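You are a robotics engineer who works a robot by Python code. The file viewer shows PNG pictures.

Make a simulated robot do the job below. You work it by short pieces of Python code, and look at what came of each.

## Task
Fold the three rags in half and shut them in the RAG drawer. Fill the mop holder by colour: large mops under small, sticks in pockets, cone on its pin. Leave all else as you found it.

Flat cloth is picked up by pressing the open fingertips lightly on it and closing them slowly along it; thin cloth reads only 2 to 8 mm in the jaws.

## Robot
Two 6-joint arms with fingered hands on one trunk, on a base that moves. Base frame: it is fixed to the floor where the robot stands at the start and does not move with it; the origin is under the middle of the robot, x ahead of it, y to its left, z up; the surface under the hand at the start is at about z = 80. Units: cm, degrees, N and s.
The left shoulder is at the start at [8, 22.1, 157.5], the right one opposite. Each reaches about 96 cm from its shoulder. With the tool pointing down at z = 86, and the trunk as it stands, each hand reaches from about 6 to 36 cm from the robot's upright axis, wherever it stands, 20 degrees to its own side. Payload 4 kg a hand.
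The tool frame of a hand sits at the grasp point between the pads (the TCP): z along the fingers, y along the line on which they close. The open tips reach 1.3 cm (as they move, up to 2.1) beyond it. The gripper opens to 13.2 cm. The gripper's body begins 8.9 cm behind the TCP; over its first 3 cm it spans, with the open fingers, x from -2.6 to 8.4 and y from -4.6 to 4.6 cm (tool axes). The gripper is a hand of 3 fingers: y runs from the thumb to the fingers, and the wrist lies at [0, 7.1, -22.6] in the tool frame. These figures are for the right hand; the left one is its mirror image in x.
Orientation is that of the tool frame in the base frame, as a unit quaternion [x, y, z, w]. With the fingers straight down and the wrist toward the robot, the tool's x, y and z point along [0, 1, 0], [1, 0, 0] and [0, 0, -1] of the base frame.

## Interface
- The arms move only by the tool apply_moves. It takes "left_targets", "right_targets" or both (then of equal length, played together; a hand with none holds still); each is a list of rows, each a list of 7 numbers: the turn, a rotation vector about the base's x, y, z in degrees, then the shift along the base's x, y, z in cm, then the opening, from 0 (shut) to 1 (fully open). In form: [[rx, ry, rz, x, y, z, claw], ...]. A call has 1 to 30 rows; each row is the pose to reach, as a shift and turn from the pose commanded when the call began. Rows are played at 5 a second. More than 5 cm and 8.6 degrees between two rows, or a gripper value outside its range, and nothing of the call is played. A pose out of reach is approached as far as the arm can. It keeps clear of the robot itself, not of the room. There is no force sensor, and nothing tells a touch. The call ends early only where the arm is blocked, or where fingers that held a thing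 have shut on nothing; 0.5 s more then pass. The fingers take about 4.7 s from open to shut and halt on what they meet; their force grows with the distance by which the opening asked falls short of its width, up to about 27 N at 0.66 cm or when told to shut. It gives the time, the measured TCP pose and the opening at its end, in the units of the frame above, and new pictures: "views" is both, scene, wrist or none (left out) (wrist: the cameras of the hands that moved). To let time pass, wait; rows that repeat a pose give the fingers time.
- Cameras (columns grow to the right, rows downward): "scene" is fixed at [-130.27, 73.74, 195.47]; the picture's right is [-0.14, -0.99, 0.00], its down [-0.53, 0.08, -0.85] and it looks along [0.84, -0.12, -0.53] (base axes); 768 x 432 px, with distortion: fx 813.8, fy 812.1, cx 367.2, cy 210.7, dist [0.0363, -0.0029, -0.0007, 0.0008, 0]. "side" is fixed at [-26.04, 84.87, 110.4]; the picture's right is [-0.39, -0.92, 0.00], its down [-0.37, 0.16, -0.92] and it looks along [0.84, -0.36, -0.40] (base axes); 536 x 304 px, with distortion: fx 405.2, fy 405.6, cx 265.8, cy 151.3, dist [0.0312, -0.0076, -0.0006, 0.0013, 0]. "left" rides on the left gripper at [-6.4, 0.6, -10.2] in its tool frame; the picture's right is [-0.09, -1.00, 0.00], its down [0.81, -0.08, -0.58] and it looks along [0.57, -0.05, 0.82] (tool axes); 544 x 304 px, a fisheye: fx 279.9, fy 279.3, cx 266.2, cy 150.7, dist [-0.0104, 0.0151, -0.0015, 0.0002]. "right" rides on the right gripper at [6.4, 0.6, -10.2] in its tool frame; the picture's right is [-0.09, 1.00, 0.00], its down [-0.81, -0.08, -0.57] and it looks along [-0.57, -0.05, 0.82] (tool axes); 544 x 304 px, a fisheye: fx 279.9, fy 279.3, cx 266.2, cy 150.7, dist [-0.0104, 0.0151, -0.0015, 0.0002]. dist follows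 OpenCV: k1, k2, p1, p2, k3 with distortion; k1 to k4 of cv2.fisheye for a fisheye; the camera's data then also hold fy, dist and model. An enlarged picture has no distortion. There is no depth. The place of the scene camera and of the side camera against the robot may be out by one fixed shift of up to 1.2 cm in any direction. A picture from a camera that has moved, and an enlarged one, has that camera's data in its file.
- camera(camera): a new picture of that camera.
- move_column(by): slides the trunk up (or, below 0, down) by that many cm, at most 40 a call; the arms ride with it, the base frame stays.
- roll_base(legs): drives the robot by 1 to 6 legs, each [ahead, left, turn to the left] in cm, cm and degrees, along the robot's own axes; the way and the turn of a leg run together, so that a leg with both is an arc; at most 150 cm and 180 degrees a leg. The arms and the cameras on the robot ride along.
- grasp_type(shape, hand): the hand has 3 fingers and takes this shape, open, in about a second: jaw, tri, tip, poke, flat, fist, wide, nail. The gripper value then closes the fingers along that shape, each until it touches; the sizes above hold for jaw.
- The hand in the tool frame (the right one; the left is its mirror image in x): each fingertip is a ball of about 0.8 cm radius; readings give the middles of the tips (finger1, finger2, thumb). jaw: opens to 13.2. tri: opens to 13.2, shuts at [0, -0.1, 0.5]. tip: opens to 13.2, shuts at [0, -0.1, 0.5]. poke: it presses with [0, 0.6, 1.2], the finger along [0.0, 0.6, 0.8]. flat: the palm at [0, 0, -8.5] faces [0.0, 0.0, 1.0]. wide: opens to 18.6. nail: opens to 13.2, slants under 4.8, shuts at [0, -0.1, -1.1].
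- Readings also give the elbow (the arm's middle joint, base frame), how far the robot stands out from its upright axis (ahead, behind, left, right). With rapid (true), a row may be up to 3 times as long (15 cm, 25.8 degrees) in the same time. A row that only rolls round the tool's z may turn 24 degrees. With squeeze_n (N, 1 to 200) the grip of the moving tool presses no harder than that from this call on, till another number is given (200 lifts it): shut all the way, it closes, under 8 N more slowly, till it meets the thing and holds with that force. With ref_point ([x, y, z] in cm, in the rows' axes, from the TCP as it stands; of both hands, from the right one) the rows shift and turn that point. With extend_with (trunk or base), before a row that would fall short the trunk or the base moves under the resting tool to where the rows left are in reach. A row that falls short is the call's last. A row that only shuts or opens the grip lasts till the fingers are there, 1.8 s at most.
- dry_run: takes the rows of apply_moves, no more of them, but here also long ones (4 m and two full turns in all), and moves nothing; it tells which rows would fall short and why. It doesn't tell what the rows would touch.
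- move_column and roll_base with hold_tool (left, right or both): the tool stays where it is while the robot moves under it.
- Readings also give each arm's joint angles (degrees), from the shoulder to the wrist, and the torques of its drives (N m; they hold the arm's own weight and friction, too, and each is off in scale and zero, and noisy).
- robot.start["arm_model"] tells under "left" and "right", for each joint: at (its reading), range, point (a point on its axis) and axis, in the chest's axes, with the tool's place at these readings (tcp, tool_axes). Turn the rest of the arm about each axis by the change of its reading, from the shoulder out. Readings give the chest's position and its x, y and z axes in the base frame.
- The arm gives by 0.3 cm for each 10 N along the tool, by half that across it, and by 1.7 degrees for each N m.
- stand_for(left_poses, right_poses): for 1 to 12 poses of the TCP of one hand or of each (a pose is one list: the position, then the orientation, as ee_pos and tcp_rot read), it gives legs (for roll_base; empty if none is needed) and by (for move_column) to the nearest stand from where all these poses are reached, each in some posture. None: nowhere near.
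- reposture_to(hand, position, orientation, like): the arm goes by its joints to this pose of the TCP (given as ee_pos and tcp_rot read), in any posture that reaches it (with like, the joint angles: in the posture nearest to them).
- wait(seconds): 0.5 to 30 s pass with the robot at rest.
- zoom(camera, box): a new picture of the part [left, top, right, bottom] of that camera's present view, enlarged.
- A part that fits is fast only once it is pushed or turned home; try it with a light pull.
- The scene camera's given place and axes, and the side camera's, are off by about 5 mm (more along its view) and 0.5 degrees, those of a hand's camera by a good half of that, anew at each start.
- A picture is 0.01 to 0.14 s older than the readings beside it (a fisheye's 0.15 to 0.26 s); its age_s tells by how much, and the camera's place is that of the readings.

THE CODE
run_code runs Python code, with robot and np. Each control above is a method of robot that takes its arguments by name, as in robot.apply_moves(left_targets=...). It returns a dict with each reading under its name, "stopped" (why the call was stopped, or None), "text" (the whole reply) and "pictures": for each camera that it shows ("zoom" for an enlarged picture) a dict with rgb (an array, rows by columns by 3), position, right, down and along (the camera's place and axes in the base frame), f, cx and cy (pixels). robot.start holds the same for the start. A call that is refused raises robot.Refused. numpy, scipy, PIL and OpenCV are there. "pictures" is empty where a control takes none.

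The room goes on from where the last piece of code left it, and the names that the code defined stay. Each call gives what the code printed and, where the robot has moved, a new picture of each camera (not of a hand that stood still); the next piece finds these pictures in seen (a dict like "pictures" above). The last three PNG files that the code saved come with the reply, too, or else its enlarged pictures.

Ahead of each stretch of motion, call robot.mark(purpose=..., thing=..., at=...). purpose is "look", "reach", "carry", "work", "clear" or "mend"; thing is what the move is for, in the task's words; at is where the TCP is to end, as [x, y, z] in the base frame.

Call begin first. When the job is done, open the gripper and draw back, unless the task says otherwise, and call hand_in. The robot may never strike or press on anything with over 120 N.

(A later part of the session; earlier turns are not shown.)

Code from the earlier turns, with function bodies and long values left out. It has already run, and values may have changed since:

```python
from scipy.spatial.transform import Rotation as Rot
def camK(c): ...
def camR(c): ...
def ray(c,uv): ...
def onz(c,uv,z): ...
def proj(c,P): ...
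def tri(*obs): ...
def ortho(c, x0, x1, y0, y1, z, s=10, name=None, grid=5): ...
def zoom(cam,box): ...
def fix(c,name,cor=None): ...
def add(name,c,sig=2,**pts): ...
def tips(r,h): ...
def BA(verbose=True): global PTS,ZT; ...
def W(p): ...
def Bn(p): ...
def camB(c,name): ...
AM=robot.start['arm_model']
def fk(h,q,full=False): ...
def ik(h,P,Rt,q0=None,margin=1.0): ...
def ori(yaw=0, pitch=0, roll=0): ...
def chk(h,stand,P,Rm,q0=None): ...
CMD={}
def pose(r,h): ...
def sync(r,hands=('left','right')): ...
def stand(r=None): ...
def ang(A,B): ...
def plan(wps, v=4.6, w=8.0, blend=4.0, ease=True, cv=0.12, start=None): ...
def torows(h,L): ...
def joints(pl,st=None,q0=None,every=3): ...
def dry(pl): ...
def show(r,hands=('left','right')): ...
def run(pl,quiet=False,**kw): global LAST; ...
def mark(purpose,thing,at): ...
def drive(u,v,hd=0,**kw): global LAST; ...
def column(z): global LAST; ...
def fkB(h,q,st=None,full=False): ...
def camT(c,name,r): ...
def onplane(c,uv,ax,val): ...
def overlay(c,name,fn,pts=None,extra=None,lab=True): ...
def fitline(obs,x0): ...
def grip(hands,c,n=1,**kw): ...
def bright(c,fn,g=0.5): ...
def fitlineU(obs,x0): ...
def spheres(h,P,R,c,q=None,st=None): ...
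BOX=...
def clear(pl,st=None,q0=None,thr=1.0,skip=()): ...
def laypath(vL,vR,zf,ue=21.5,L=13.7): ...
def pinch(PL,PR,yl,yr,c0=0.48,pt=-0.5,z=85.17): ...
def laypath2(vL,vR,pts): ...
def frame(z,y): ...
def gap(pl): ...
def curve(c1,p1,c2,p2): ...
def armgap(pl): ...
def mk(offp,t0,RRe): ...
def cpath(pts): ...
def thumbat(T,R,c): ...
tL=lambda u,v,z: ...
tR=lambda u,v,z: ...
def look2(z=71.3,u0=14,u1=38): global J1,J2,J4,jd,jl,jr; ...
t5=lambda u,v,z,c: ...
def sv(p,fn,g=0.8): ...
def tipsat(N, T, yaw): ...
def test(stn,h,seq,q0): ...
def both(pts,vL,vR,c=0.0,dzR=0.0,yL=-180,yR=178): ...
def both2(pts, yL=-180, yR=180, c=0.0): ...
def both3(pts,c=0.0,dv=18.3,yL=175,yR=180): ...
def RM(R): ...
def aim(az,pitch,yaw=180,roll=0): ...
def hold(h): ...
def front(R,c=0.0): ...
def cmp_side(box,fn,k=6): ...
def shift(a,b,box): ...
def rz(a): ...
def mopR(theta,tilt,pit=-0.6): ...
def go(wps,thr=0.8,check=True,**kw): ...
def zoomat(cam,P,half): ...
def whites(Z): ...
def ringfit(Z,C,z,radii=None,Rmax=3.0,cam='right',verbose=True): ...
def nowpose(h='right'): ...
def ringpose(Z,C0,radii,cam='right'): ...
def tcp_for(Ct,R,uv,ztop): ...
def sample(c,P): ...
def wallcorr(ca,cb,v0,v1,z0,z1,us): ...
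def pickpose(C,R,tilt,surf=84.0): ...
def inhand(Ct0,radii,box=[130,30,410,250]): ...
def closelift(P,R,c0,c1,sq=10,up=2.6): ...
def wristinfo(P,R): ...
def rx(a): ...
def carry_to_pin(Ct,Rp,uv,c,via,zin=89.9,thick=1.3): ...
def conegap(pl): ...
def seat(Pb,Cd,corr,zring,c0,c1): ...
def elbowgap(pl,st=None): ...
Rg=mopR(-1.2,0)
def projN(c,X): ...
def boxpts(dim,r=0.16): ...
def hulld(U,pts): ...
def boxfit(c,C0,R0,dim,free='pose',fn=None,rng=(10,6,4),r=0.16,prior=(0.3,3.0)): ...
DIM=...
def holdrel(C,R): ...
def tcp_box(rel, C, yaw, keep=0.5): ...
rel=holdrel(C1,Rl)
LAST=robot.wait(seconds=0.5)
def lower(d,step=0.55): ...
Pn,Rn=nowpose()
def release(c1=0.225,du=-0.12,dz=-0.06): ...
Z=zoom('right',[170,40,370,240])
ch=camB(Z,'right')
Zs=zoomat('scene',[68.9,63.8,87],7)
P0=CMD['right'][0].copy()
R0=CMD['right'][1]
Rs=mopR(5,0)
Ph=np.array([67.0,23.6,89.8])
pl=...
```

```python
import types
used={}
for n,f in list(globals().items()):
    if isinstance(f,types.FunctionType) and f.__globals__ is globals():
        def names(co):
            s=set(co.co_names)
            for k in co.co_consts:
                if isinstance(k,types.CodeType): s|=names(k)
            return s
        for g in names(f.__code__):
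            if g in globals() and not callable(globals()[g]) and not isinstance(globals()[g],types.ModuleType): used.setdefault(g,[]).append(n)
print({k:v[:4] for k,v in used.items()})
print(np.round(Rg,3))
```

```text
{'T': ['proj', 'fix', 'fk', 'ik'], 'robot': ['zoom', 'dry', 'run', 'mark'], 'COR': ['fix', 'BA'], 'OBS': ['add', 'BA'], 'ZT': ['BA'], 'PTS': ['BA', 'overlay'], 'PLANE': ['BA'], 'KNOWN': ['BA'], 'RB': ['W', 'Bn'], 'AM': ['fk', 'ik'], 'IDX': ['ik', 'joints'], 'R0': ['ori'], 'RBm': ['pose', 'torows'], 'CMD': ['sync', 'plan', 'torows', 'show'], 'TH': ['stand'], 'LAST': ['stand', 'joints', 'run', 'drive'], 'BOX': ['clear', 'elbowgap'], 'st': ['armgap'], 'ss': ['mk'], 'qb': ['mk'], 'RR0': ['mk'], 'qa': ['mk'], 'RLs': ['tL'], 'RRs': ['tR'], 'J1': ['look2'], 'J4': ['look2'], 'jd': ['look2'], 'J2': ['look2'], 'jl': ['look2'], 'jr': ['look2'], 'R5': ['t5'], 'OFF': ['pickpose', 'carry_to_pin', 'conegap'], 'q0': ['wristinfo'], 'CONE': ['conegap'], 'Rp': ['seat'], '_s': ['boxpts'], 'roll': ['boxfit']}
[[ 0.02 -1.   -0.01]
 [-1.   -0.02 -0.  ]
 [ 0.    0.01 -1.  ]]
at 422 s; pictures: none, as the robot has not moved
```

```python
R0=np.array([[0,1,0],[1,0,0],[0,0,-1.0]])
print(np.abs(mopR(-1.2,0)-Rg).max())
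assert np.abs(mopR(-1.2,0)-Rg).max()<1e-9
Pa_=CMD['right'][0].copy(); Ra_=CMD['right'][1]
Rs=mopR(5,0); Ph=np.array([67.0,23.6,89.8])
pl=plan({'right':[(Pa_+[0,0,2.9],Ra_,0.225,1.5),([68.5,52,91.0],Ra_,0.27,4.6),([67.3,30,90.6],mopR(4,0),0.33,4.6),(Ph,Rs,0.33,3.5)]},blend=1.5)
clear(pl,thr=1.0); joints(pl); elbowgap(pl); print([np.round(p[0],1) for p in pl['right']])
print(dry(pl))
```

```text
0.0
right near: {('tip', 'sB'): (0.3, 0), ('elbow', 'top'): (-0.5, 12)}
right 13 rows maxerr 0.00 maxstep 9 min [ -40.   12.   75.  -28.  -99. -169.] max [  -3.   41.  124.  -10.  -87. -138.] end [  -3.   12.  124.  -10.  -98. -169.]
elbow gap (1.14, 12, (np.float64(34.4), np.float64(19.2), np.float64(90.3)))
[array([69. , 62. , 88.6]), array([69. , 61.9, 90. ]), array([68.9, 60. , 90.8]), array([68.7, 55.7, 90.9]), array([68.5, 51.4, 91. ]), array([68.2, 47.1, 90.9]), array([68. , 42.9, 90.8]), array([67.8, 38.6, 90.8]), array([67.5, 34.3, 90.7]), array([67.3, 30.1, 90.6]), array([67.1, 26.8, 90.2]), array([67. , 24.6, 89.9]), array([67. , 23.6, 89.8])]
every row is in reach
right fingertips at the last pose, as now bent (base frame): [[60.4, 32.6, 89.4], [60.1, 35.0, 89.4], [64.4, 34.1, 89.5]]
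None
at 422 s; pictures: scene, side
```

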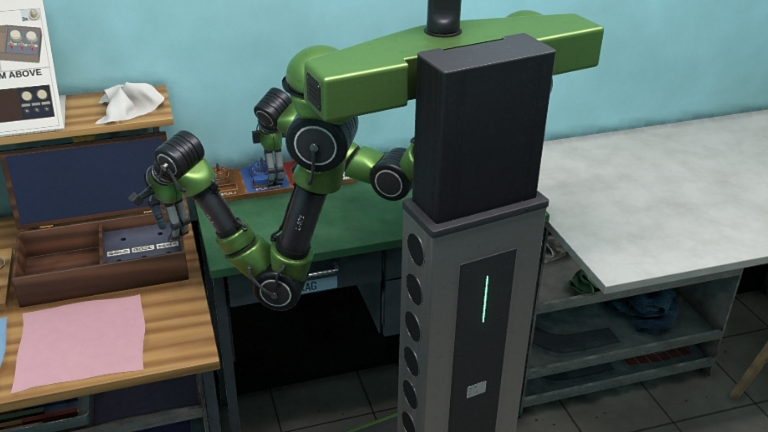

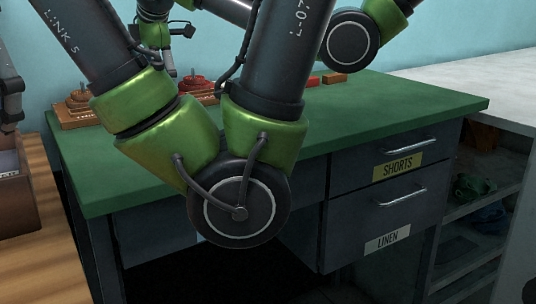

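```python
run({'right':pl['right'][:2]},quiet=True) if False else None
mark('reach','red stick',[67.0,23.6,86.1])
r=run(pl); LAST=robot.wait(seconds=0.5)
Pn,Rn=nowpose(); print('dP',Pn-CMD['right'][0])
Z=zoomat('right',[67.0,25.3,85.5],4.6); cr=camB(Z,'right')
Cr,Rr,_=boxfit(cr,np.array([67.0,25.4,85.09]),rz(0),DIM,free='flat',fn='a.png',rng=(16,8,4))
Cr2,Rr2,Dr=boxfit(cr,Cr,Rr,DIM,free='dim',rng=(6,4))
Zs=zoomat('scene',[68.9,63.8,87],7); sv(Zs,'b.png',0.8)
```

```text
right P [67.02 23.61 89.84] dP [0.02 0.01 0.04] dang 0.4 w 4.3 q [-2.4, 12.4, 0.0, 124.4, -9.7, -98.3, -169.2] tq [0.16, 12.65, -0.04, 6.27, -0.12, 0.44, -0.05]
t 425.2 stand [ 11.63  37.59 126.03   8.3 ] stopped None
dP [0.02 0.01 0.04]
box C [66.83 25.41 85.09] rot [ 0.   0.  -0.6] dim [2.27 6.89 2.18] n 227 med 0.24
box C [66.83 25.41 85.09] rot [ 0.   0.  -0.6] dim [2.27 6.88 2.18] n 226 med 0.03
at 426 s; pictures: scene, right, side, a.png, b.png
```

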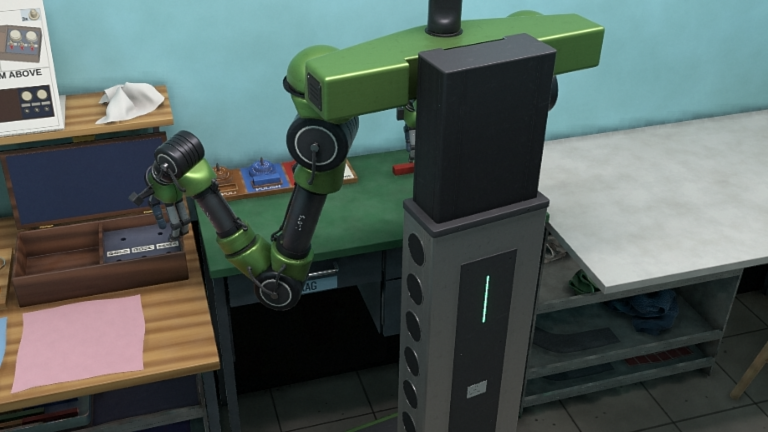

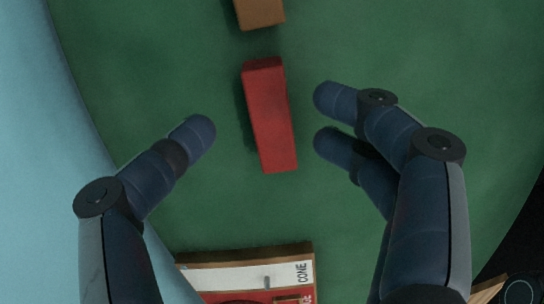

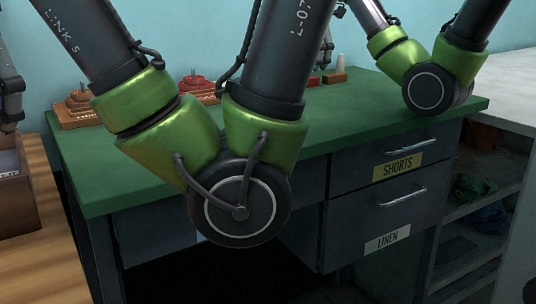

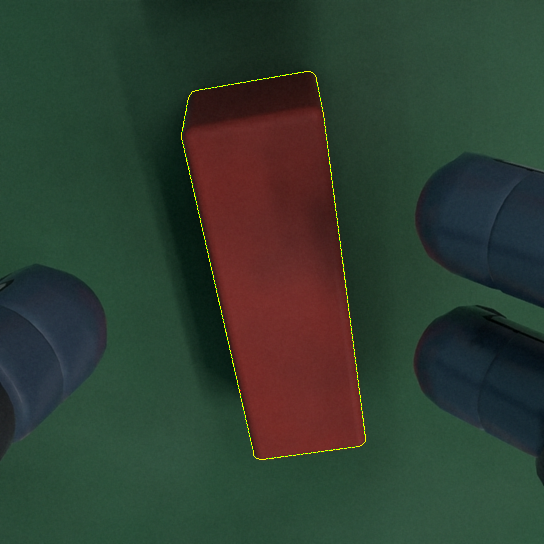

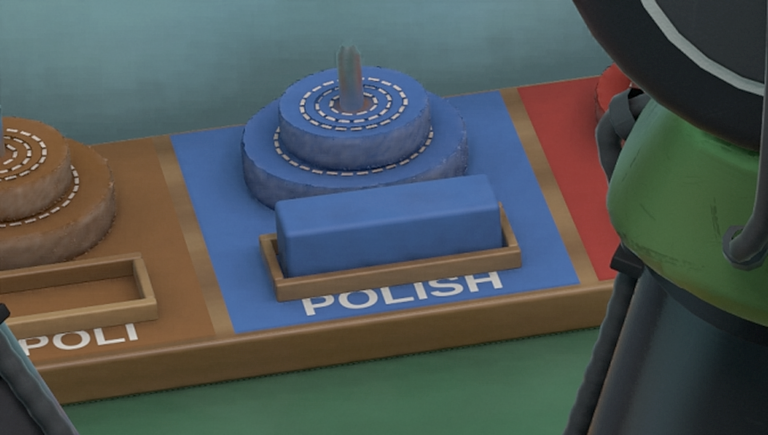

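```python
OFF=np.array([-0.03,0.05,0.03])
Rg=mopR(4,0)
Pg=np.array([66.87,23.72,86.10])-OFF
pl=plan({'right':[(Pg+[0,0,1.6],Rg,0.29,1.6),(Pg,Rg,0.27,1.0)]},blend=1.0); joints(pl); elbowgap(pl)
r=run(pl); print([np.round(Bn(t),2) for t in tips(LAST,'right')])
mark('carry','red stick',[68.95,50.3,87.9])
r=closelift(Pg,Rg,0.27,0.10,sq=10,up=2.8)
print([np.round(Bn(t),2) for t in tips(LAST,'right')], LAST['right_fingertips'])
Z=zoom('right',[170,50,370,250]); ch=camB(Z,'right'); Pn,Rn=nowpose()
C1,R1_,_=boxfit(ch,Pn+Rn@np.array([-1.69,0.11,1.12]),rz(-3.5),DIM,fn='a.png',rng=(18,10,4)); print(Rn.T@(C1-Pn))
```

```text
right 5 rows maxerr 0.00 maxstep 2 min [  -3.    9.  121.  -10.  -97. -169.] max [  -3.   12.  124.   -9.  -92. -169.] end [  -3.    9.  121.   -9.  -92. -169.]
elbow gap (1.14, 0, (np.float64(33.9), np.float64(19.1), np.float64(90.1)))
right P [66.84 23.69 86.14] dP [-0.06  0.02  0.07] dang 0.2 w 3.7 q [-2.5, 8.6, 0.0, 121.9, -9.5, -92.1, -168.4] tq [0.3, 11.73, -0.12, 6.42, 0.02, 0.52, 0.0]
t 427.0 stand [ 11.63  37.59 126.03   8.3 ] stopped None
[array([64.2 , 22.65, 85.7 ]), array([64.36, 25.05, 85.62]), array([69.55, 23.54, 85.73])]
right P [66.75 23.69 88.94] dP [-0.    0.02  0.07] dang 0.2 w 2.23 q [-2.6, 11.1, 0.0, 124.3, -9.6, -96.9, -169.2] tq [-0.64, 12.27, -0.12, 6.74, -0.12, 0.4, 0.04]
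t 430.3 stand [ 11.63  37.59 126.03   8.3 ] stopped None
[array([64.83, 22.67, 88.43]), array([64.95, 25.01, 88.5 ]), array([68.4 , 23.55, 88.59])] [[1.16, 1.83, 0.53], [-1.18, 1.88, 0.46], [0.02, -1.66, 0.33]]
box C [66.72 25.42 87.75] rot [-0.3 -1.1 -1.7] dim [2.27 6.89 2.18] n 208 med 0.23
[-1.72  0.14  1.19]
at 430 s; pictures: scene, right, side, a.png
```

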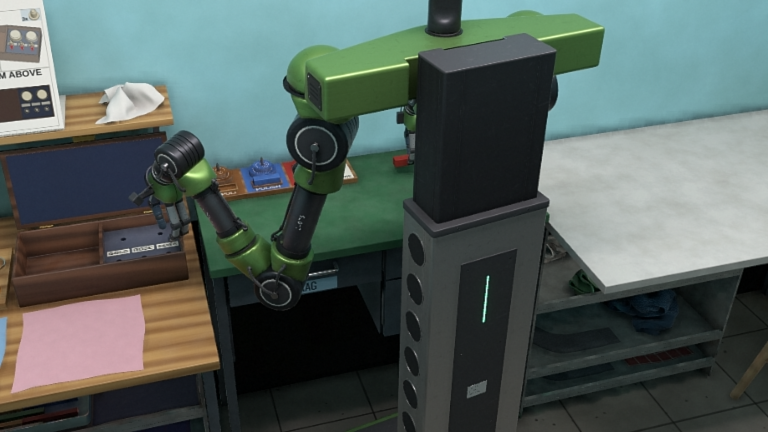

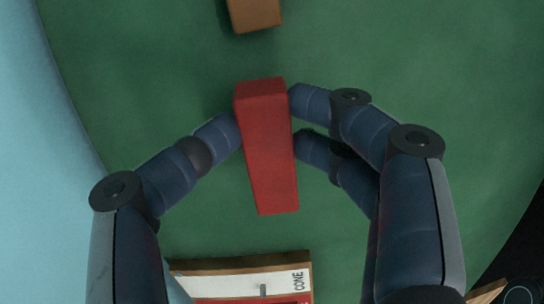

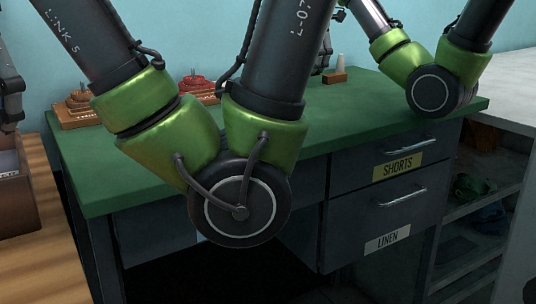

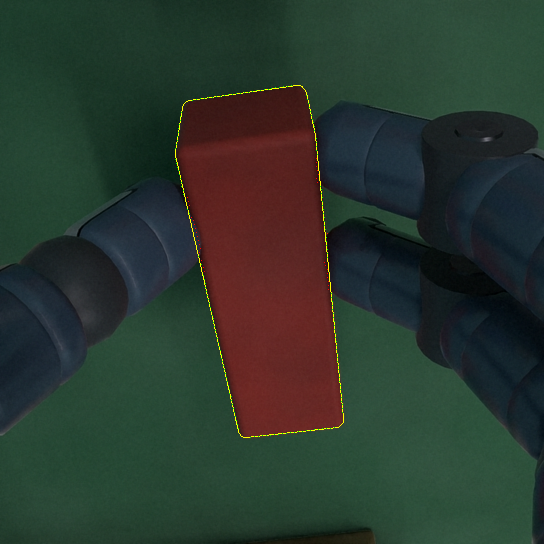

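```python
Rl=Rot.from_rotvec(np.radians([-0.2,-0.5,-1.7])).as_matrix(); rel=holdrel(C1,Rl)
Pp,Rp=tcp_box(rel,[68.78,52.05,87.5+1.09],-0.55); print(Pp, np.degrees(Rot.from_matrix(Rp@mopR(0,0).T).as_rotvec()))
OFF=np.array([-0.04,0.08,0.0]); Pp=Pp-OFF
pl=plan({'right':[([67.1,26.5,90.4],Rg,0.10,3.0),([68.5,45.5,90.6],Rp,0.10,4.6),(Pp,Rp,0.10,3.2)]},blend=4)
BOX.pop('sR',None)
clear(pl,thr=1.2); joints(pl); elbowgap(pl); print([np.round(p[0],1) for p in pl['right']])
r=run(pl); LAST=robot.wait(seconds=0.5)
Z=zoom('right',[170,20,370,220]); sv(Z,'a.png',0.8); ch=camB(Z,'right')
Pn,Rn=nowpose()
C2,R2,_=boxfit(ch,Pn+Rn@rel[0],Rn@rel[1],DIM,fn='b.png',rng=(8,5,4)); print(Rn.T@(C2-Pn))
ortho(ch,66,72,47,57,86.17,80,'c.png',1)
```

```text
[68.85 50.32 89.77] [ 0.21  0.55 -3.01]
right near: {('elbow', 'top'): (-0.5, 0)}
right 9 rows maxerr 0.00 maxstep 5 min [ -32.   12.   96.  -25.  -99. -168.] max [  -5.   30.  123.  -11.  -95. -146.] end [ -32.   30.   96.  -25.  -95. -146.]
elbow gap (1.16, 0, (np.float64(34.3), np.float64(19.6), np.float64(90.2)))
[array([66.9, 25. , 89.6]), array([67.2, 28. , 90.3]), array([67.5, 32. , 90.5]), array([67.8, 36.1, 90.5]), array([68.1, 40.2, 90.5]), array([68.4, 44.2, 90.5]), array([68.7, 47.5, 90.2]), array([68.8, 49.4, 89.9]), array([68.9, 50.2, 89.8])]
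right P [68.86 50.31 89.78] dP [-0.03  0.08  0.01] dang 0.2 w 2.23 q [-32.0, 29.8, 0.0, 96.7, -25.5, -95.5, -145.9] tq [0.18, 19.53, -0.08, 6.64, -0.16, 0.48, 0.02]
t 432.6 stand [ 11.63  37.59 126.03   8.3 ] stopped None
box C [68.8  52.03 88.61] rot [ 0.  -0.2 -0.6] dim [2.27 6.89 2.18] n 199 med 0.26
[-1.71  0.15  1.19]
at 433 s; pictures: scene, right, side, a.png, b.png, c.png
```

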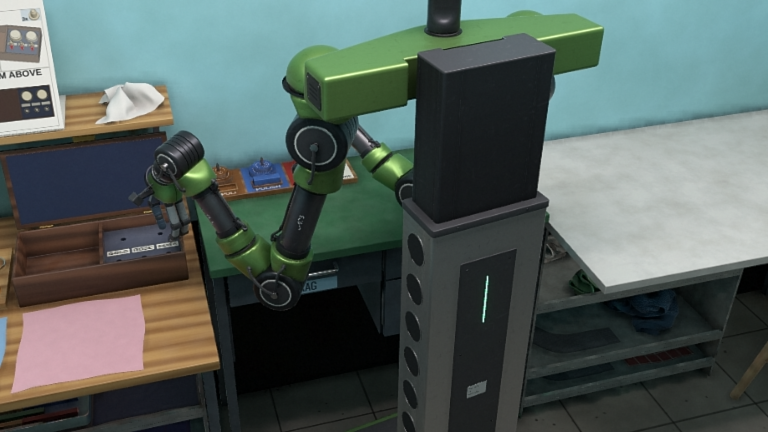

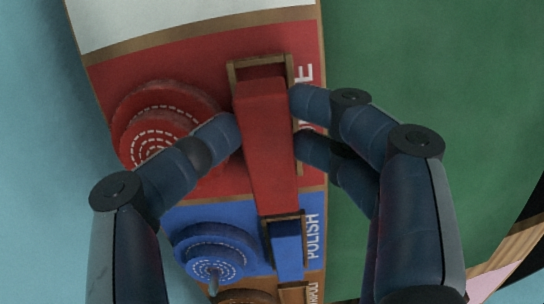

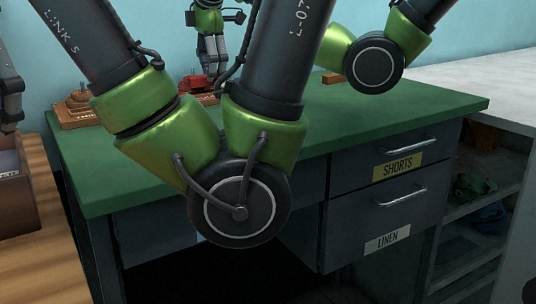

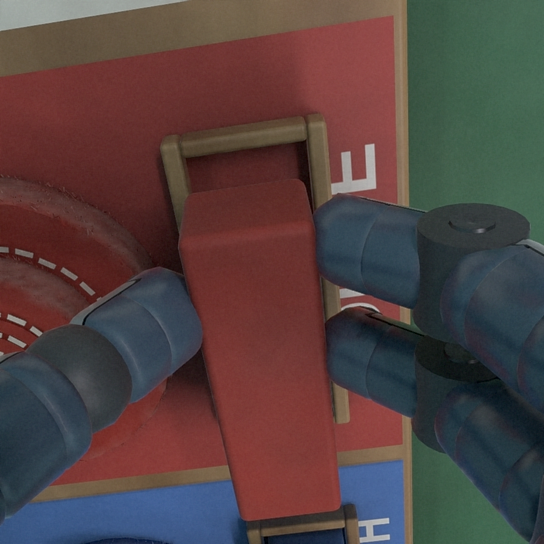

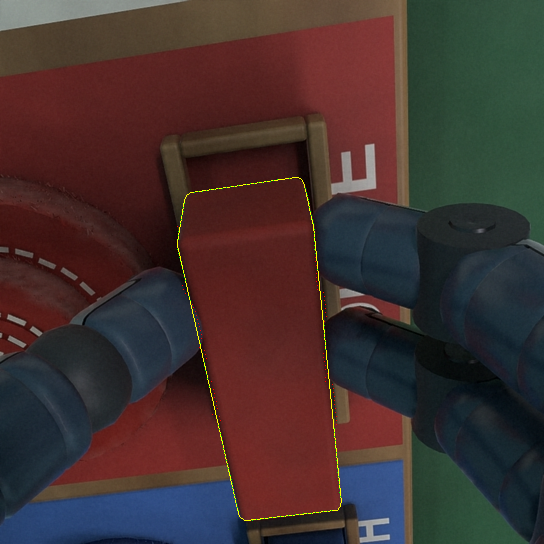

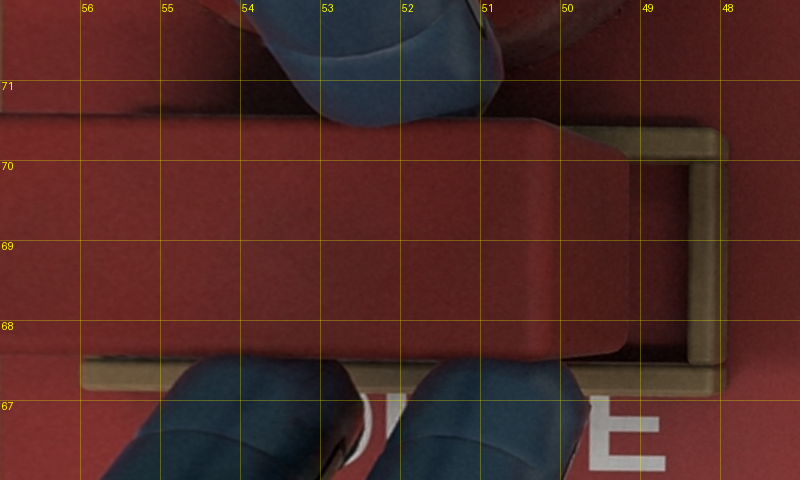

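```python
r=lower([-0.04,0.02,-1.86])
Z=zoom('right',[170,40,370,240]); sv(Z,'a.png',0.7); ch=camB(Z,'right')
Pn,Rn=nowpose(); print([np.round(Bn(t),2) for t in tips(LAST,'right')],LAST['right_fingertips'])
C3,R3,_=boxfit(ch,Pn+Rn@rel[0],Rn@rel[1],DIM,rng=(8,5,4)); print(Rn.T@(C3-Pn))
Zs=zoomat('side',[68.9,52,87],7); sv(Zs,'b.png',0.8)
```

```text
right P [68.86 50.3  87.95] dP [0.01 0.05 0.04] dang 0.2 w 2.23 q [-32.0, 28.4, 0.0, 95.5, -25.4, -93.2, -144.8] tq [-0.23, 18.35, -0.04, 7.13, -0.26, 0.48, 0.04]
t 434.3 stand [ 11.63  37.59 126.03   8.3 ] stopped None
[array([66.96, 49.25, 87.46]), array([67.04, 51.58, 87.54]), array([70.51, 50.19, 87.58])] [[1.16, 1.83, 0.53], [-1.18, 1.88, 0.46], [0.02, -1.66, 0.33]]
box C [68.79 52.04 86.8 ] rot [-0.2 -0.5 -0.7] dim [2.27 6.89 2.18] n 207 med 0.27
[-1.73  0.14  1.16]
at 434 s; pictures: scene, right, side, a.png, b.png
```

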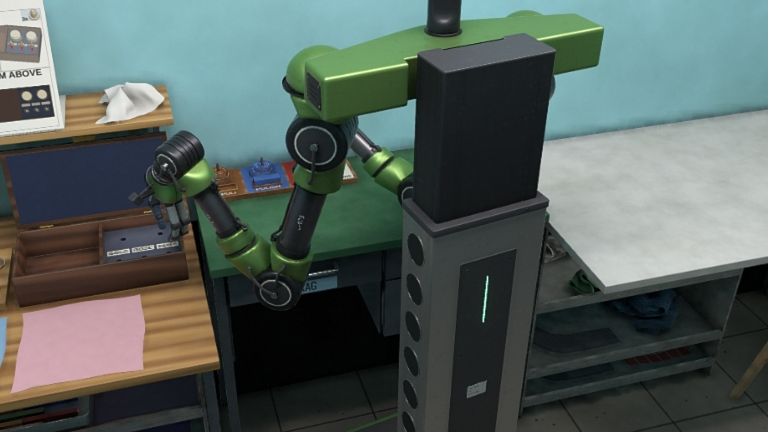

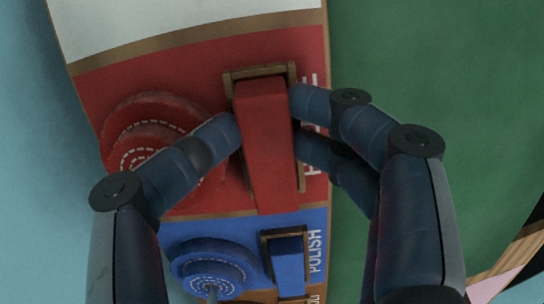

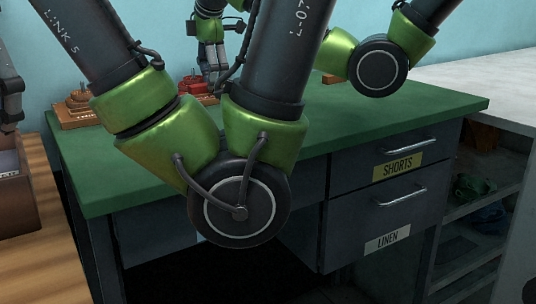

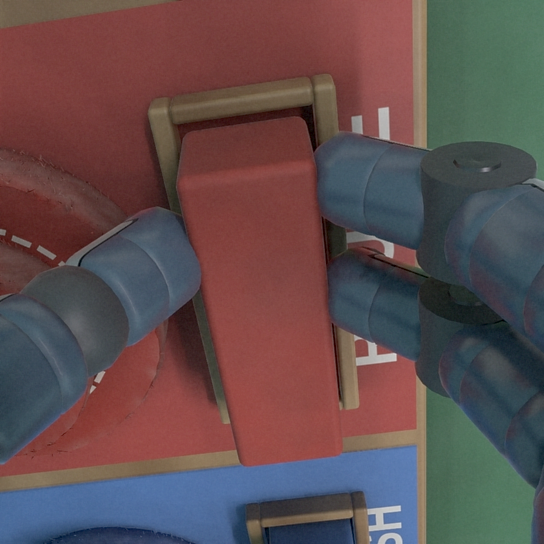

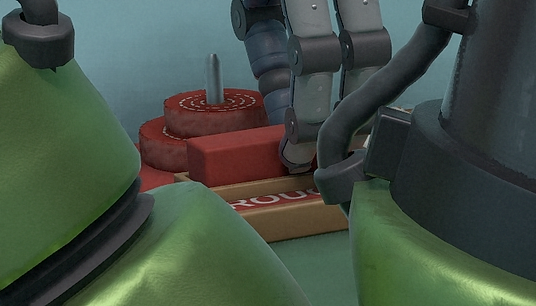

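```python
mark('clear','red stick',CMD['right'][0]+[0,0,3])
r=release(dz=-0.09)
Z=zoom('right',[170,40,370,240]); sv(Z,'a.png',0.7); ch=camB(Z,'right')
C3,R3,_=boxfit(ch,np.array([68.77,52.03,86.67]),rz(-0.55),DIM,rng=(8,5,4))
st=stand(); qq=np.array(LAST['right_joint angles'])
print(AM['right'] if False else '')
for th in (0,6,10,16):
    for pit in (-0.6,2.5,-3.5):
        for z in (87.9,89.8):
            q,e=chk('right',st,np.array([69.05,73.9,z]),mopR(th,0,pit),qq); print('place',th,pit,z,np.round(q),round(e,2),np.round(np.array([69.05,73.9,z])+mopR(th,0,pit)@[0,7.1,-22.6],1))
for th in (10,12,14):
    for tilt in (-4,0,4):
        q,e=chk('right',st,np.array([66.5,14.7,86.1]),mopR(th,tilt),qq); print('pick',th,tilt,np.round(q,1),round(e,2))
```

```text
right P [68.74 50.27 87.87] dP [0.   0.02 0.05] dang 0.3 w 2.76 q [-32.0, 28.2, 0.0, 95.8, -25.4, -93.2, -144.7] tq [-0.17, 18.68, -0.07, 6.85, -0.26, 0.39, -0.03]
t 435.7 stand [ 11.63  37.59 126.03   8.3 ] stopped None
box C [68.7  52.05 86.48] rot [-3.2 -0.4 -1.1] dim [2.27 6.89 2.18] n 178 med 0.3

place 0 -0.6 87.9 [ -47.   62.    0.   32.  -33.  -72. -121.] 0.0 [ 62.2  73.9 110.6]
place 0 -0.6 89.8 [ -47.   62.    0.   35.  -33.  -75. -122.] 0.0 [ 62.2  73.9 112.5]
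place 0 2.5 87.9 [ -48.   59.    0.   37.  -36.  -73. -120.] 0.0 [ 61.   73.9 110.2]
place 0 2.5 89.8 [ -48.   60.    0.   40.  -35.  -75. -122.] 0.0 [ 61.   73.9 112.1]
place 0 -3.5 87.9 [ -46.   66.    0.   25.  -31.  -71. -120.] 0.0 [ 63.3  73.9 110.9]
place 0 -3.5 89.8 [ -46.   65.    0.   30.  -30.  -74. -122.] 0.0 [ 63.3  73.9 112.8]
place 6 -0.6 87.9 [ -47.   65.    0.   25.  -36.  -73. -113.] 0.0 [ 62.2  74.6 110.6]
place 6 -0.6 89.8 [ -47.   65.    0.   30.  -35.  -76. -115.] 0.0 [ 62.2  74.6 112.5]
place 6 2.5 87.9 [ -48.   62.    0.   31.  -38.  -74. -113.] 0.0 [ 61.   74.7 110.2]
place 6 2.5 89.8 [ -48.   62.    0.   34.  -38.  -77. -115.] 0.0 [ 61.   74.7 112.1]
place 6 -3.5 87.9 [ -46.   72.    0.   12.  -34.  -68. -111.] 0.01 [ 63.4  74.5 110.9]
place 6 -3.5 89.8 [ -46.   68.    0.   24.  -33.  -75. -115.] 0.0 [ 63.4  74.5 112.8]
place 10 -0.6 87.9 [ -47.   70.    0.   16.  -37.  -72. -107.] 0.0 [ 62.3  75.1 110.6]
place 10 -0.6 89.8 [ -47.   67.    0.   25.  -36.  -77. -110.] 0.0 [ 62.3  75.1 112.5]
place 10 2.5 87.9 [ -48.   65.    0.   25.  -40.  -75. -108.] 0.0 [ 61.1  75.3 110.2]
place 10 2.5 89.8 [ -48.   64.    0.   30.  -39.  -78. -110.] 0.0 [ 61.1  75.3 112.1]
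place 10 -3.5 87.9 [ -47.   72.    0.   12.  -35.  -70. -107.] 0.28 [ 63.4  74.9 110.9]
place 10 -3.5 89.8 [ -47.   72.    0.   15.  -34.  -73. -109.] 0.0 [ 63.4  74.9 112.8]
place 16 -0.6 87.9 [ -48.   72.    0.   12.  -39.  -73. -100.] 0.48 [ 62.5  75.8 110.6]
place 16 -0.6 89.8 [ -48.   73.    0.   12.  -39.  -75. -101.] 0.17 [ 62.5  75.8 112.5]
place 16 2.5 87.9 [-49.  71.   0.  12. -42. -74. -98.] 0.26 [ 61.3  76.1 110.2]
place 16 2.5 89.8 [ -49.   71.    0.   17.  -42.  -77. -101.] 0.0 [ 61.3  76.1 112.1]
place 16 -3.5 87.9 [ -47.   72.    0.   12.  -36.  -73. -102.] 0.71 [ 63.6  75.5 110.9]
place 16 -3.5 89.8 [ -47.   74.    0.   12.  -36.  -75. -103.] 0.41 [ 63.6  75.5 112.8]
pick 10 -4 [   6.     7.3    0.   122.5  -12.1  -91.4 -171. ] 1.64
pick 10 0 [   8.7    7.1    0.   123.2   -7.1  -91.3 -171. ] 1.28
pick 10 4 [  11.5    6.9    0.   123.5   -2.   -91.  -171. ] 0.92
pick 12 -4 [   6.4    7.6    0.   122.4  -12.4  -91.9 -171. ] 0.82
pick 12 0 [   9.2    7.3    0.   123.1   -7.4  -91.6 -171. ] 0.44
pick 12 4 [  11.9    7.     0.   123.5   -2.4  -91.1 -171. ] 0.07
pick 14 -4 [   6.9    7.9    0.   122.3  -12.8  -92.5 -171. ] 0.0
pick 14 0 [   9.2    7.5    0.   123.    -8.3  -91.9 -170.1] 0.0
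pick 14 4 [  11.6    7.     0.   123.6   -3.8  -91.2 -169.3] 0.0
at 436 s; pictures: scene, right, side, a.png
```

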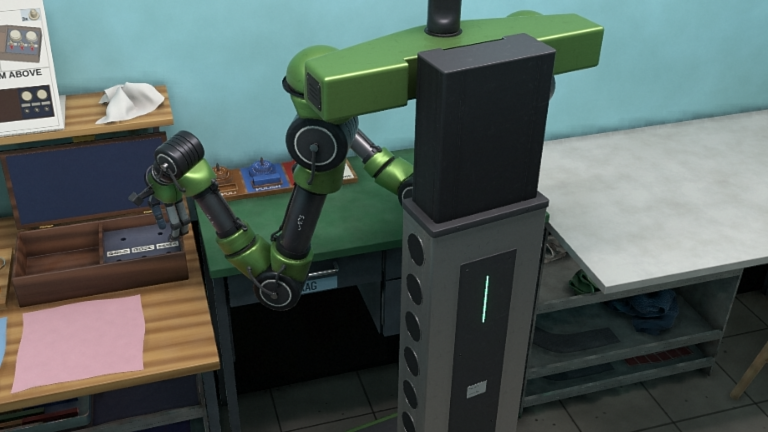

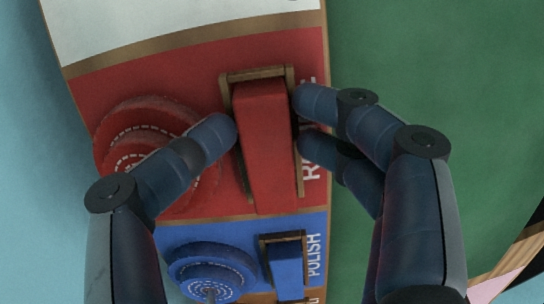

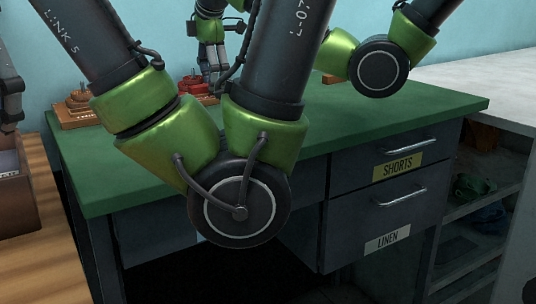

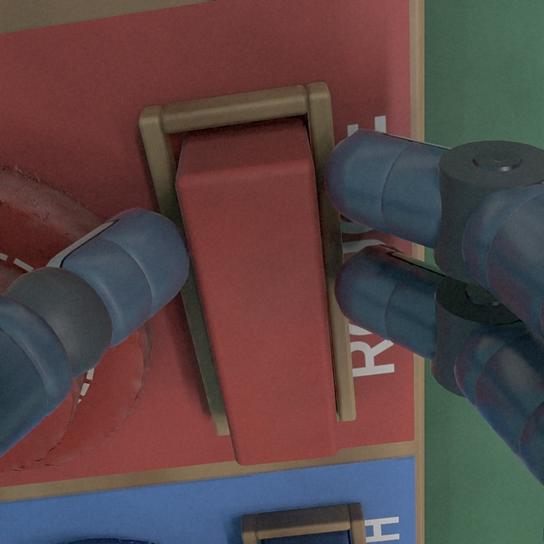

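```python
for tilt in (4,6,8):
    for th in (10,11,12,13):
        o=[]
        for z in (86.1,89.6):
            q,e=chk('right',st,np.array([66.5,14.7,z]),mopR(th,tilt),qq); o.append((np.round(q[6],1),round(e,2)))
        q,e=chk('right',st,np.array([69.1,73.9,87.85]),mopR(th+2.5,tilt),qq)
        print('tilt',tilt,'th',th,o,'place',np.round(q),round(e,2))
BOX['sR']=([67.6,48.55,85.5],[69.95,55.5,87.76])
Pa_=CMD['right'][0].copy(); Ra_=CMD['right'][1]
Rs=mopR(13,6); Ph=np.array([66.5,14.7,89.6])
pl=plan({'right':[(Pa_+[0,0,2.9],Ra_,0.225,1.5),([68.3,40,91.0],mopR(5,1),0.27,4.6),([66.9,21,90.4],mopR(12,5),0.35,4.6),(Ph,Rs,0.35,3.5)]},blend=1.5)
clear(pl,thr=1.0); joints(pl); elbowgap(pl); print([np.round(p[0],1) for p in pl['right']])
print(dry(pl))
```

```text
tilt 4 th 10 [(np.float64(-171.0), 0.92), (np.float64(-171.0), 1.02)] place [ -47.   62.    0.   33.  -36.  -77. -108.] 0.0
tilt 4 th 11 [(np.float64(-171.0), 0.49), (np.float64(-171.0), 0.6)] place [ -47.   62.    0.   32.  -36.  -77. -107.] 0.0
tilt 4 th 12 [(np.float64(-171.0), 0.07), (np.float64(-171.0), 0.19)] place [ -47.   62.    0.   31.  -36.  -77. -106.] 0.0
tilt 4 th 13 [(np.float64(-170.2), 0.0), (np.float64(-170.6), 0.0)] place [ -47.   63.    0.   30.  -37.  -77. -104.] 0.0
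tilt 6 th 10 [(np.float64(-171.0), 0.75), (np.float64(-171.0), 0.71)] place [ -47.   59.    0.   38.  -35.  -77. -108.] 0.0
tilt 6 th 11 [(np.float64(-171.0), 0.32), (np.float64(-171.0), 0.29)] place [ -47.   59.    0.   38.  -35.  -78. -107.] 0.0
tilt 6 th 12 [(np.float64(-170.8), 0.0), (np.float64(-170.8), 0.0)] place [ -47.   59.    0.   37.  -35.  -78. -106.] 0.0
tilt 6 th 13 [(np.float64(-169.9), 0.0), (np.float64(-169.9), 0.0)] place [ -47.   60.    0.   36.  -36.  -78. -105.] 0.0
tilt 8 th 10 [(np.float64(-171.0), 0.58), (np.float64(-171.0), 0.41)] place [ -47.   56.    0.   43.  -34.  -77. -109.] 0.0
tilt 8 th 11 [(np.float64(-171.0), 0.15), (np.float64(-171.0), 0.0)] place [ -47.   57.    0.   42.  -34.  -78. -108.] 0.0
tilt 8 th 12 [(np.float64(-170.4), 0.0), (np.float64(-170.2), 0.0)] place [ -47.   57.    0.   42.  -35.  -78. -107.] 0.0
tilt 8 th 13 [(np.float64(-169.5), 0.0), (np.float64(-169.3), 0.0)] place [ -47.   57.    0.   41.  -35.  -79. -106.] 0.0
right near: {('tip', 'sR'): (0.4, 0), ('elbow', 'top'): (-0.6, 8)}
right 12 rows maxerr 0.00 maxstep 7 min [ -32.   10.   96.  -26.  -99. -170.] max [  13.   30.  126.   -1.  -94. -145.] end [  13.   10.  126.   -1.  -97. -170.]
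elbow gap (1.09, 8, (np.float64(34.2), np.float64(18.2), np.float64(90.2)))
[array([68.7, 50.3, 88.6]), array([68.7, 50.1, 90. ]), array([68.6, 47.9, 90.8]), array([68.4, 43.5, 90.9]), array([68.2, 39. , 91. ]), array([67.9, 34.6, 90.8]), array([67.6, 30.2, 90.7]), array([67.3, 25.8, 90.6]), array([66.9, 21.5, 90.4]), array([66.7, 18. , 90. ]), array([66.6, 15.7, 89.7]), array([66.5, 14.7, 89.6])]
every row is in reach
right fingertips at the last pose, as now bent (base frame): [[61.1, 24.1, 89.0], [61.2, 26.5, 89.3], [65.4, 25.0, 89.3]]
None
at 436 s; pictures: scene, side
```

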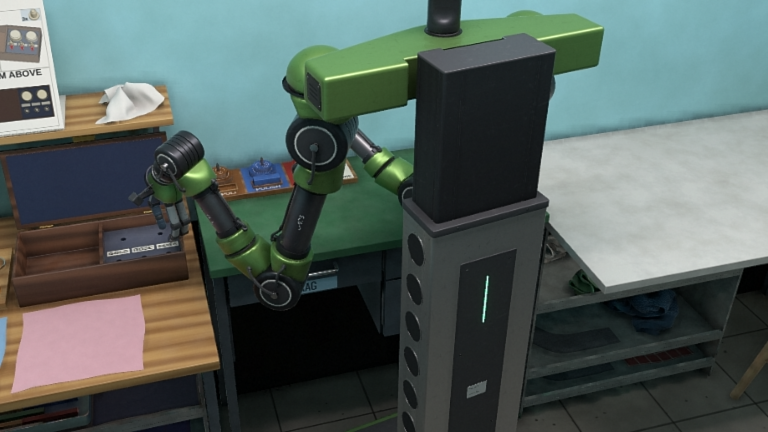

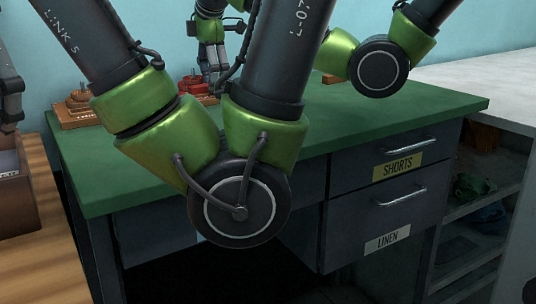

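```python
Rs=mopR(13,5)
pl=plan({'right':[(Pa_+[0,0,2.9],Ra_,0.225,1.5),([68.3,40,91.0],mopR(5,1),0.27,4.6),([66.9,21,90.4],mopR(12,4),0.35,4.6),(Ph,Rs,0.35,3.5)]},blend=1.5)
joints(pl); elbowgap(pl)
mark('reach','brown stick',[66.5,14.7,86.1])
r=run(pl); LAST=robot.wait(seconds=0.5)
Pn,Rn=nowpose(); print('dP',Pn-CMD['right'][0])
Z=zoomat('right',[66.5,16.3,85.5],4.6); ct=camB(Z,'right')
Cr,Rr,_=boxfit(ct,np.array([66.45,16.4,85.09]),rz(2),DIM,free='flat',fn='a.png',rng=(18,8,4))
Cr2,Rr2,Dr=boxfit(ct,Cr,Rr,DIM,free='dim',rng=(6,4))
Z=zoomat('right',[74.33,7.46,86.5],4.0); sv(Z,'c.png',0.8); ccone1=camB(Z,'right'); print(proj(ccone1,[74.33,7.46,89.15]),proj(ccone1,[74.33,7.46,84]))
Zs=zoomat('side',[68.9,52,87],7); sv(Zs,'b.png',0.8)
```

```text
right 12 rows maxerr 0.00 maxstep 6 min [ -32.   10.   96.  -26.  -99. -170.] max [  12.   30.  126.   -2.  -94. -145.] end [  12.   10.  126.   -2.  -97. -170.]
elbow gap (1.08, 9, (np.float64(33.7), np.float64(17.2), np.float64(90.0)))
right P [66.47 14.79 89.67] dP [-0.03  0.09  0.07] dang 0.2 w 4.53 q [12.4, 10.3, 0.0, 126.8, -2.0, -97.4, -170.2] tq [-0.66, 12.5, -0.12, 5.8, -0.04, 0.54, 0.05]
t 439.4 stand [ 11.63  37.59 126.03   8.3 ] stopped None
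dP [0.01 0.12 0.06]
box C [66.41 16.31 85.09] rot [0. 0. 2.] dim [2.27 6.89 2.18] n 227 med 0.28
box C [66.41 16.33 85.07] rot [0. 0. 2.] dim [2.26 6.94 2.14] n 228 med 0.2
[251.7  307.93] [407.61 256.17]
at 440 s; pictures: scene, right, side, a.png, c.png, b.png
```

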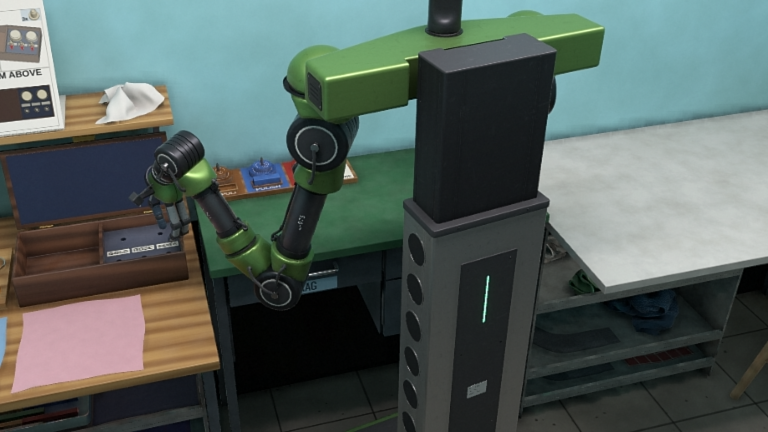

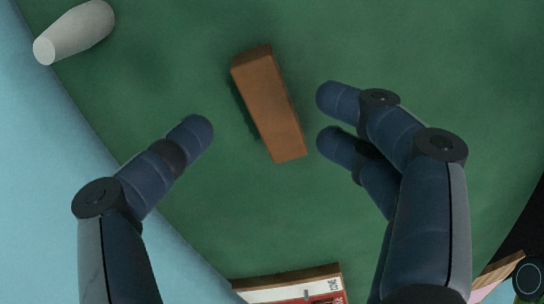

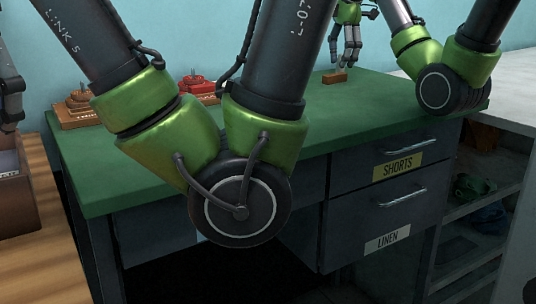

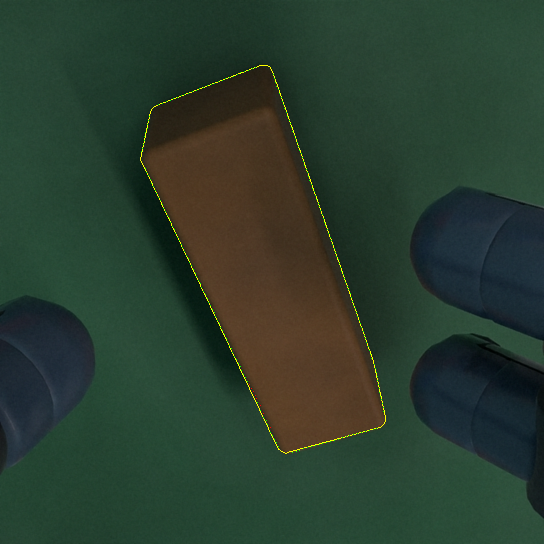

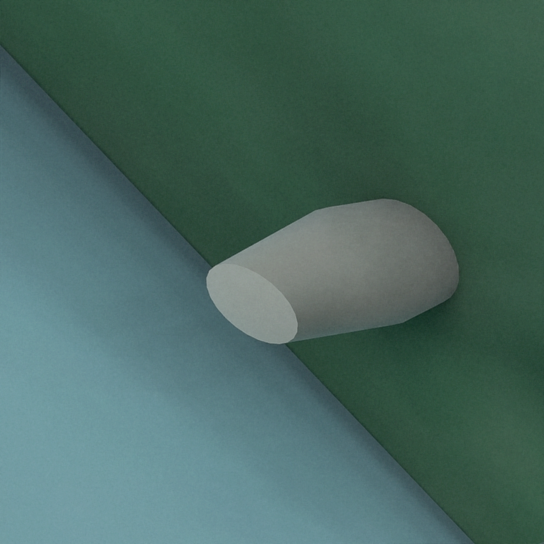

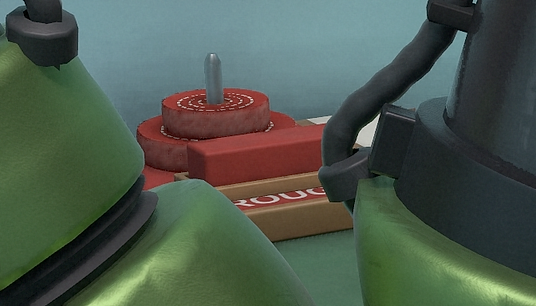

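```python
OFF=np.array([-0.02,0.08,0.05])
Rg=mopR(12.8,5)
Pg=np.array([66.55,14.68,86.08])-OFF
pl=plan({'right':[(Pg+[0,0,1.6],Rg,0.32,1.6),(Pg,Rg,0.31,1.0)]},blend=1.0); joints(pl); elbowgap(pl)
r=run(pl); print([np.round(Bn(t),2) for t in tips(LAST,'right')])
mark('carry','brown stick',[69.1,73.9,87.9])
r=closelift(Pg,Rg,0.31,0.10,sq=10,up=2.8)
print([np.round(Bn(t),2) for t in tips(LAST,'right')], LAST['right_fingertips'])
Z=zoom('right',[170,50,370,250]); sv(Z,'b.png',0.8); ch=camB(Z,'right'); Pn,Rn=nowpose()
```

```text
right 5 rows maxerr 0.00 maxstep 2 min [  12.    7.  123.   -2.  -96. -170.] max [  13.   10.  126.   -2.  -91. -170.] end [  13.    7.  123.   -2.  -91. -170.]
elbow gap (1.25, 0, (np.float64(32.8), np.float64(16.2), np.float64(89.7)))
right P [66.54 14.7  86.06] dP [-0.03  0.1   0.03] dang 0.3 w 4.21 q [12.5, 6.8, 0.0, 123.9, -1.9, -91.0, -170.0] tq [-0.21, 10.99, -0.13, 6.55, 0.01, 0.54, 0.03]
t 441.3 stand [ 11.63  37.59 126.03   8.3 ] stopped None
[array([63.58, 14.18, 85.53]), array([64.14, 16.57, 85.73]), array([69.54, 14.01, 85.61])]
right P [66.4  14.75 88.89] dP [-0.02  0.15  0.06] dang 0.3 w 2.35 q [12.4, 9.4, 0.0, 126.4, -2.0, -96.1, -170.2] tq [-0.57, 12.67, -0.16, 6.45, 0.01, 0.43, 0.05]
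t 444.7 stand [ 11.63  37.59 126.03   8.3 ] stopped None
[array([64.51, 14.04, 88.29]), array([64.86, 16.33, 88.5 ]), array([68.12, 14.41, 88.58])] [[1.17, 1.68, 0.52], [-1.15, 1.85, 0.51], [-0.02, -1.76, 0.3]]
at 445 s; pictures: scene, right, side, b.png
```

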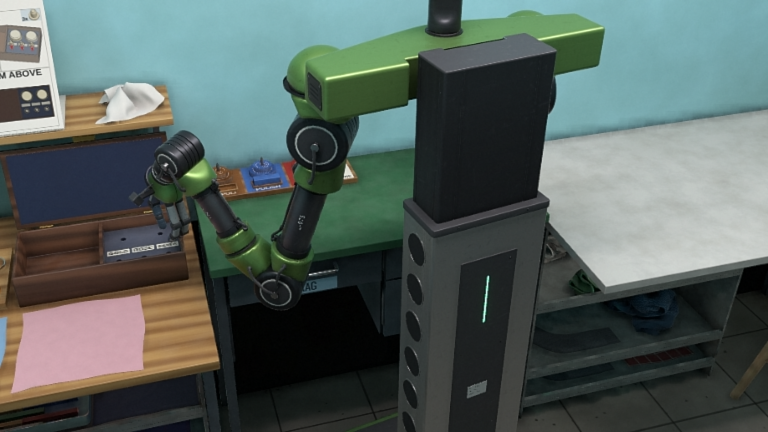

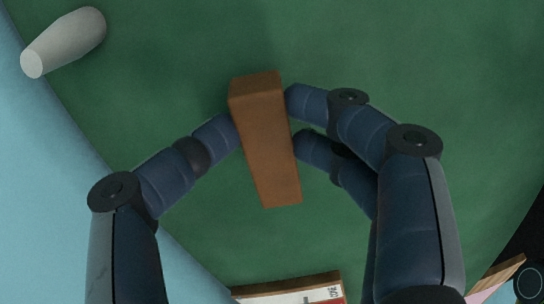

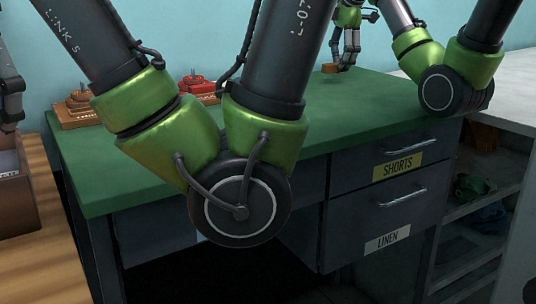

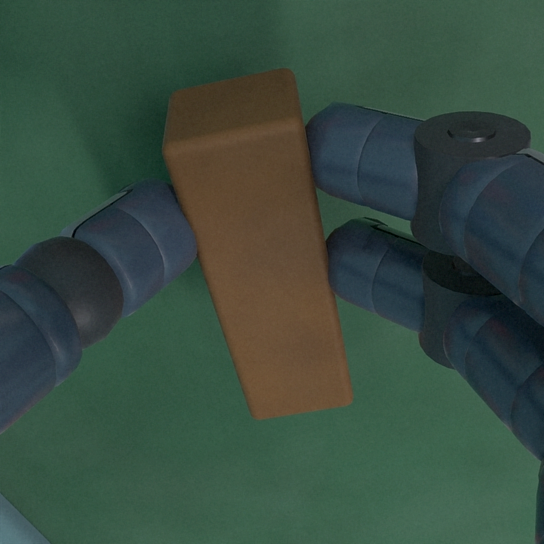

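```python
C1,R1_,_=boxfit(ch,Pn+np.array([0.15,1.6,-1.15]),rz(-7),DIM,fn='a.png',rng=(20,12,6,4)); print(Rn.T@(C1-Pn))
rv=np.degrees(Rot.from_matrix(R1_).as_rotvec()); rv[:2]*=0.6
rel=holdrel(C1,Rot.from_rotvec(np.radians(rv)).as_matrix())
Pp,Rp=tcp_box(rel,[69.01,75.6,87.5+1.09],-0.55); print(Pp, np.degrees(Rot.from_matrix(Rp@mopR(0,0).T).as_rotvec()))
OFF=np.array([-0.04,0.1,0.0]); Pp=Pp-OFF
BOX.pop('sT',None)
pl=plan({'right':[([66.7,17.5,90.2],mopR(13,5),0.10,3.0),([67.8,40,91.3],Rp,0.10,4.6),([68.9,69.5,91.1],Rp,0.10,4.6),([Pp[0],Pp[1]-0.3,90.9],Rp,0.10,3.0),(Pp,Rp,0.10,1.5)]},blend=3)
clear(pl,thr=1.5); joints(pl); elbowgap(pl); print([np.round(p[0],1) for p in pl['right']])
pl2={'right':pl['right']+[(Pp+[0,0,-1.95],Rp,0.1)]}; print(dry(pl2)); joints(pl2); clear(pl2,thr=2.0,skip=('top',))
```

```text
box C [66.57 16.3  87.74] rot [ 0.6 -1.4 -6.6] dim [2.27 6.89 2.18] n 208 med 0.25
[-1.44  0.17  1.27]
[69.02 74.05 89.75] [ 4.32  0.47 -6.9 ]
right near: {('elbow', 'top'): (-0.6, 1)}
right 17 rows maxerr 0.00 maxstep 11 min [ -46.   10.   39.  -32. -100. -169.] max [  10.   60.  126.   -3.  -78. -116.] end [ -46.   60.   39.  -32.  -78. -116.]
elbow gap (1.07, 1, (np.float64(33.9), np.float64(17.6), np.float64(90.1)))
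[array([66.6, 16. , 89.5]), array([66.8, 19.3, 90.3]), array([67. , 23.6, 90.5]), array([67.2, 27.9, 90.7]), array([67.4, 32.2, 90.9]), array([67.6, 36.5, 91.1]), array([67.8, 40.8, 91.3]), array([68. , 45.1, 91.3]), array([68.2, 49.4, 91.2]), array([68.3, 53.7, 91.2]), array([68.5, 58. , 91.2]), array([68.6, 62.4, 91.1]), array([68.8, 66.7, 91.1]), array([68.9, 70.4, 91. ]), array([69. , 73.1, 90.8]), array([69.1, 73.8, 90.2]), array([69.1, 74. , 89.7])]
every row is in reach
right fingertips at the last pose, as now bent (base frame): [[54.8, 82.8, 87.3], [54.5, 85.2, 87.5], [58.2, 84.1, 87.5]]
None
right 18 rows maxerr 0.00 maxstep 11 min [ -46.   10.   37.  -33. -100. -169.] max [  10.   60.  126.   -3.  -75. -114.] end [ -46.   60.   37.  -33.  -75. -114.]
right near: {('tip', 'holder'): (0.9, 17), ('tip', 'kT'): (0.1, 17)}
at 445 s; pictures: scene, side, a.png
```

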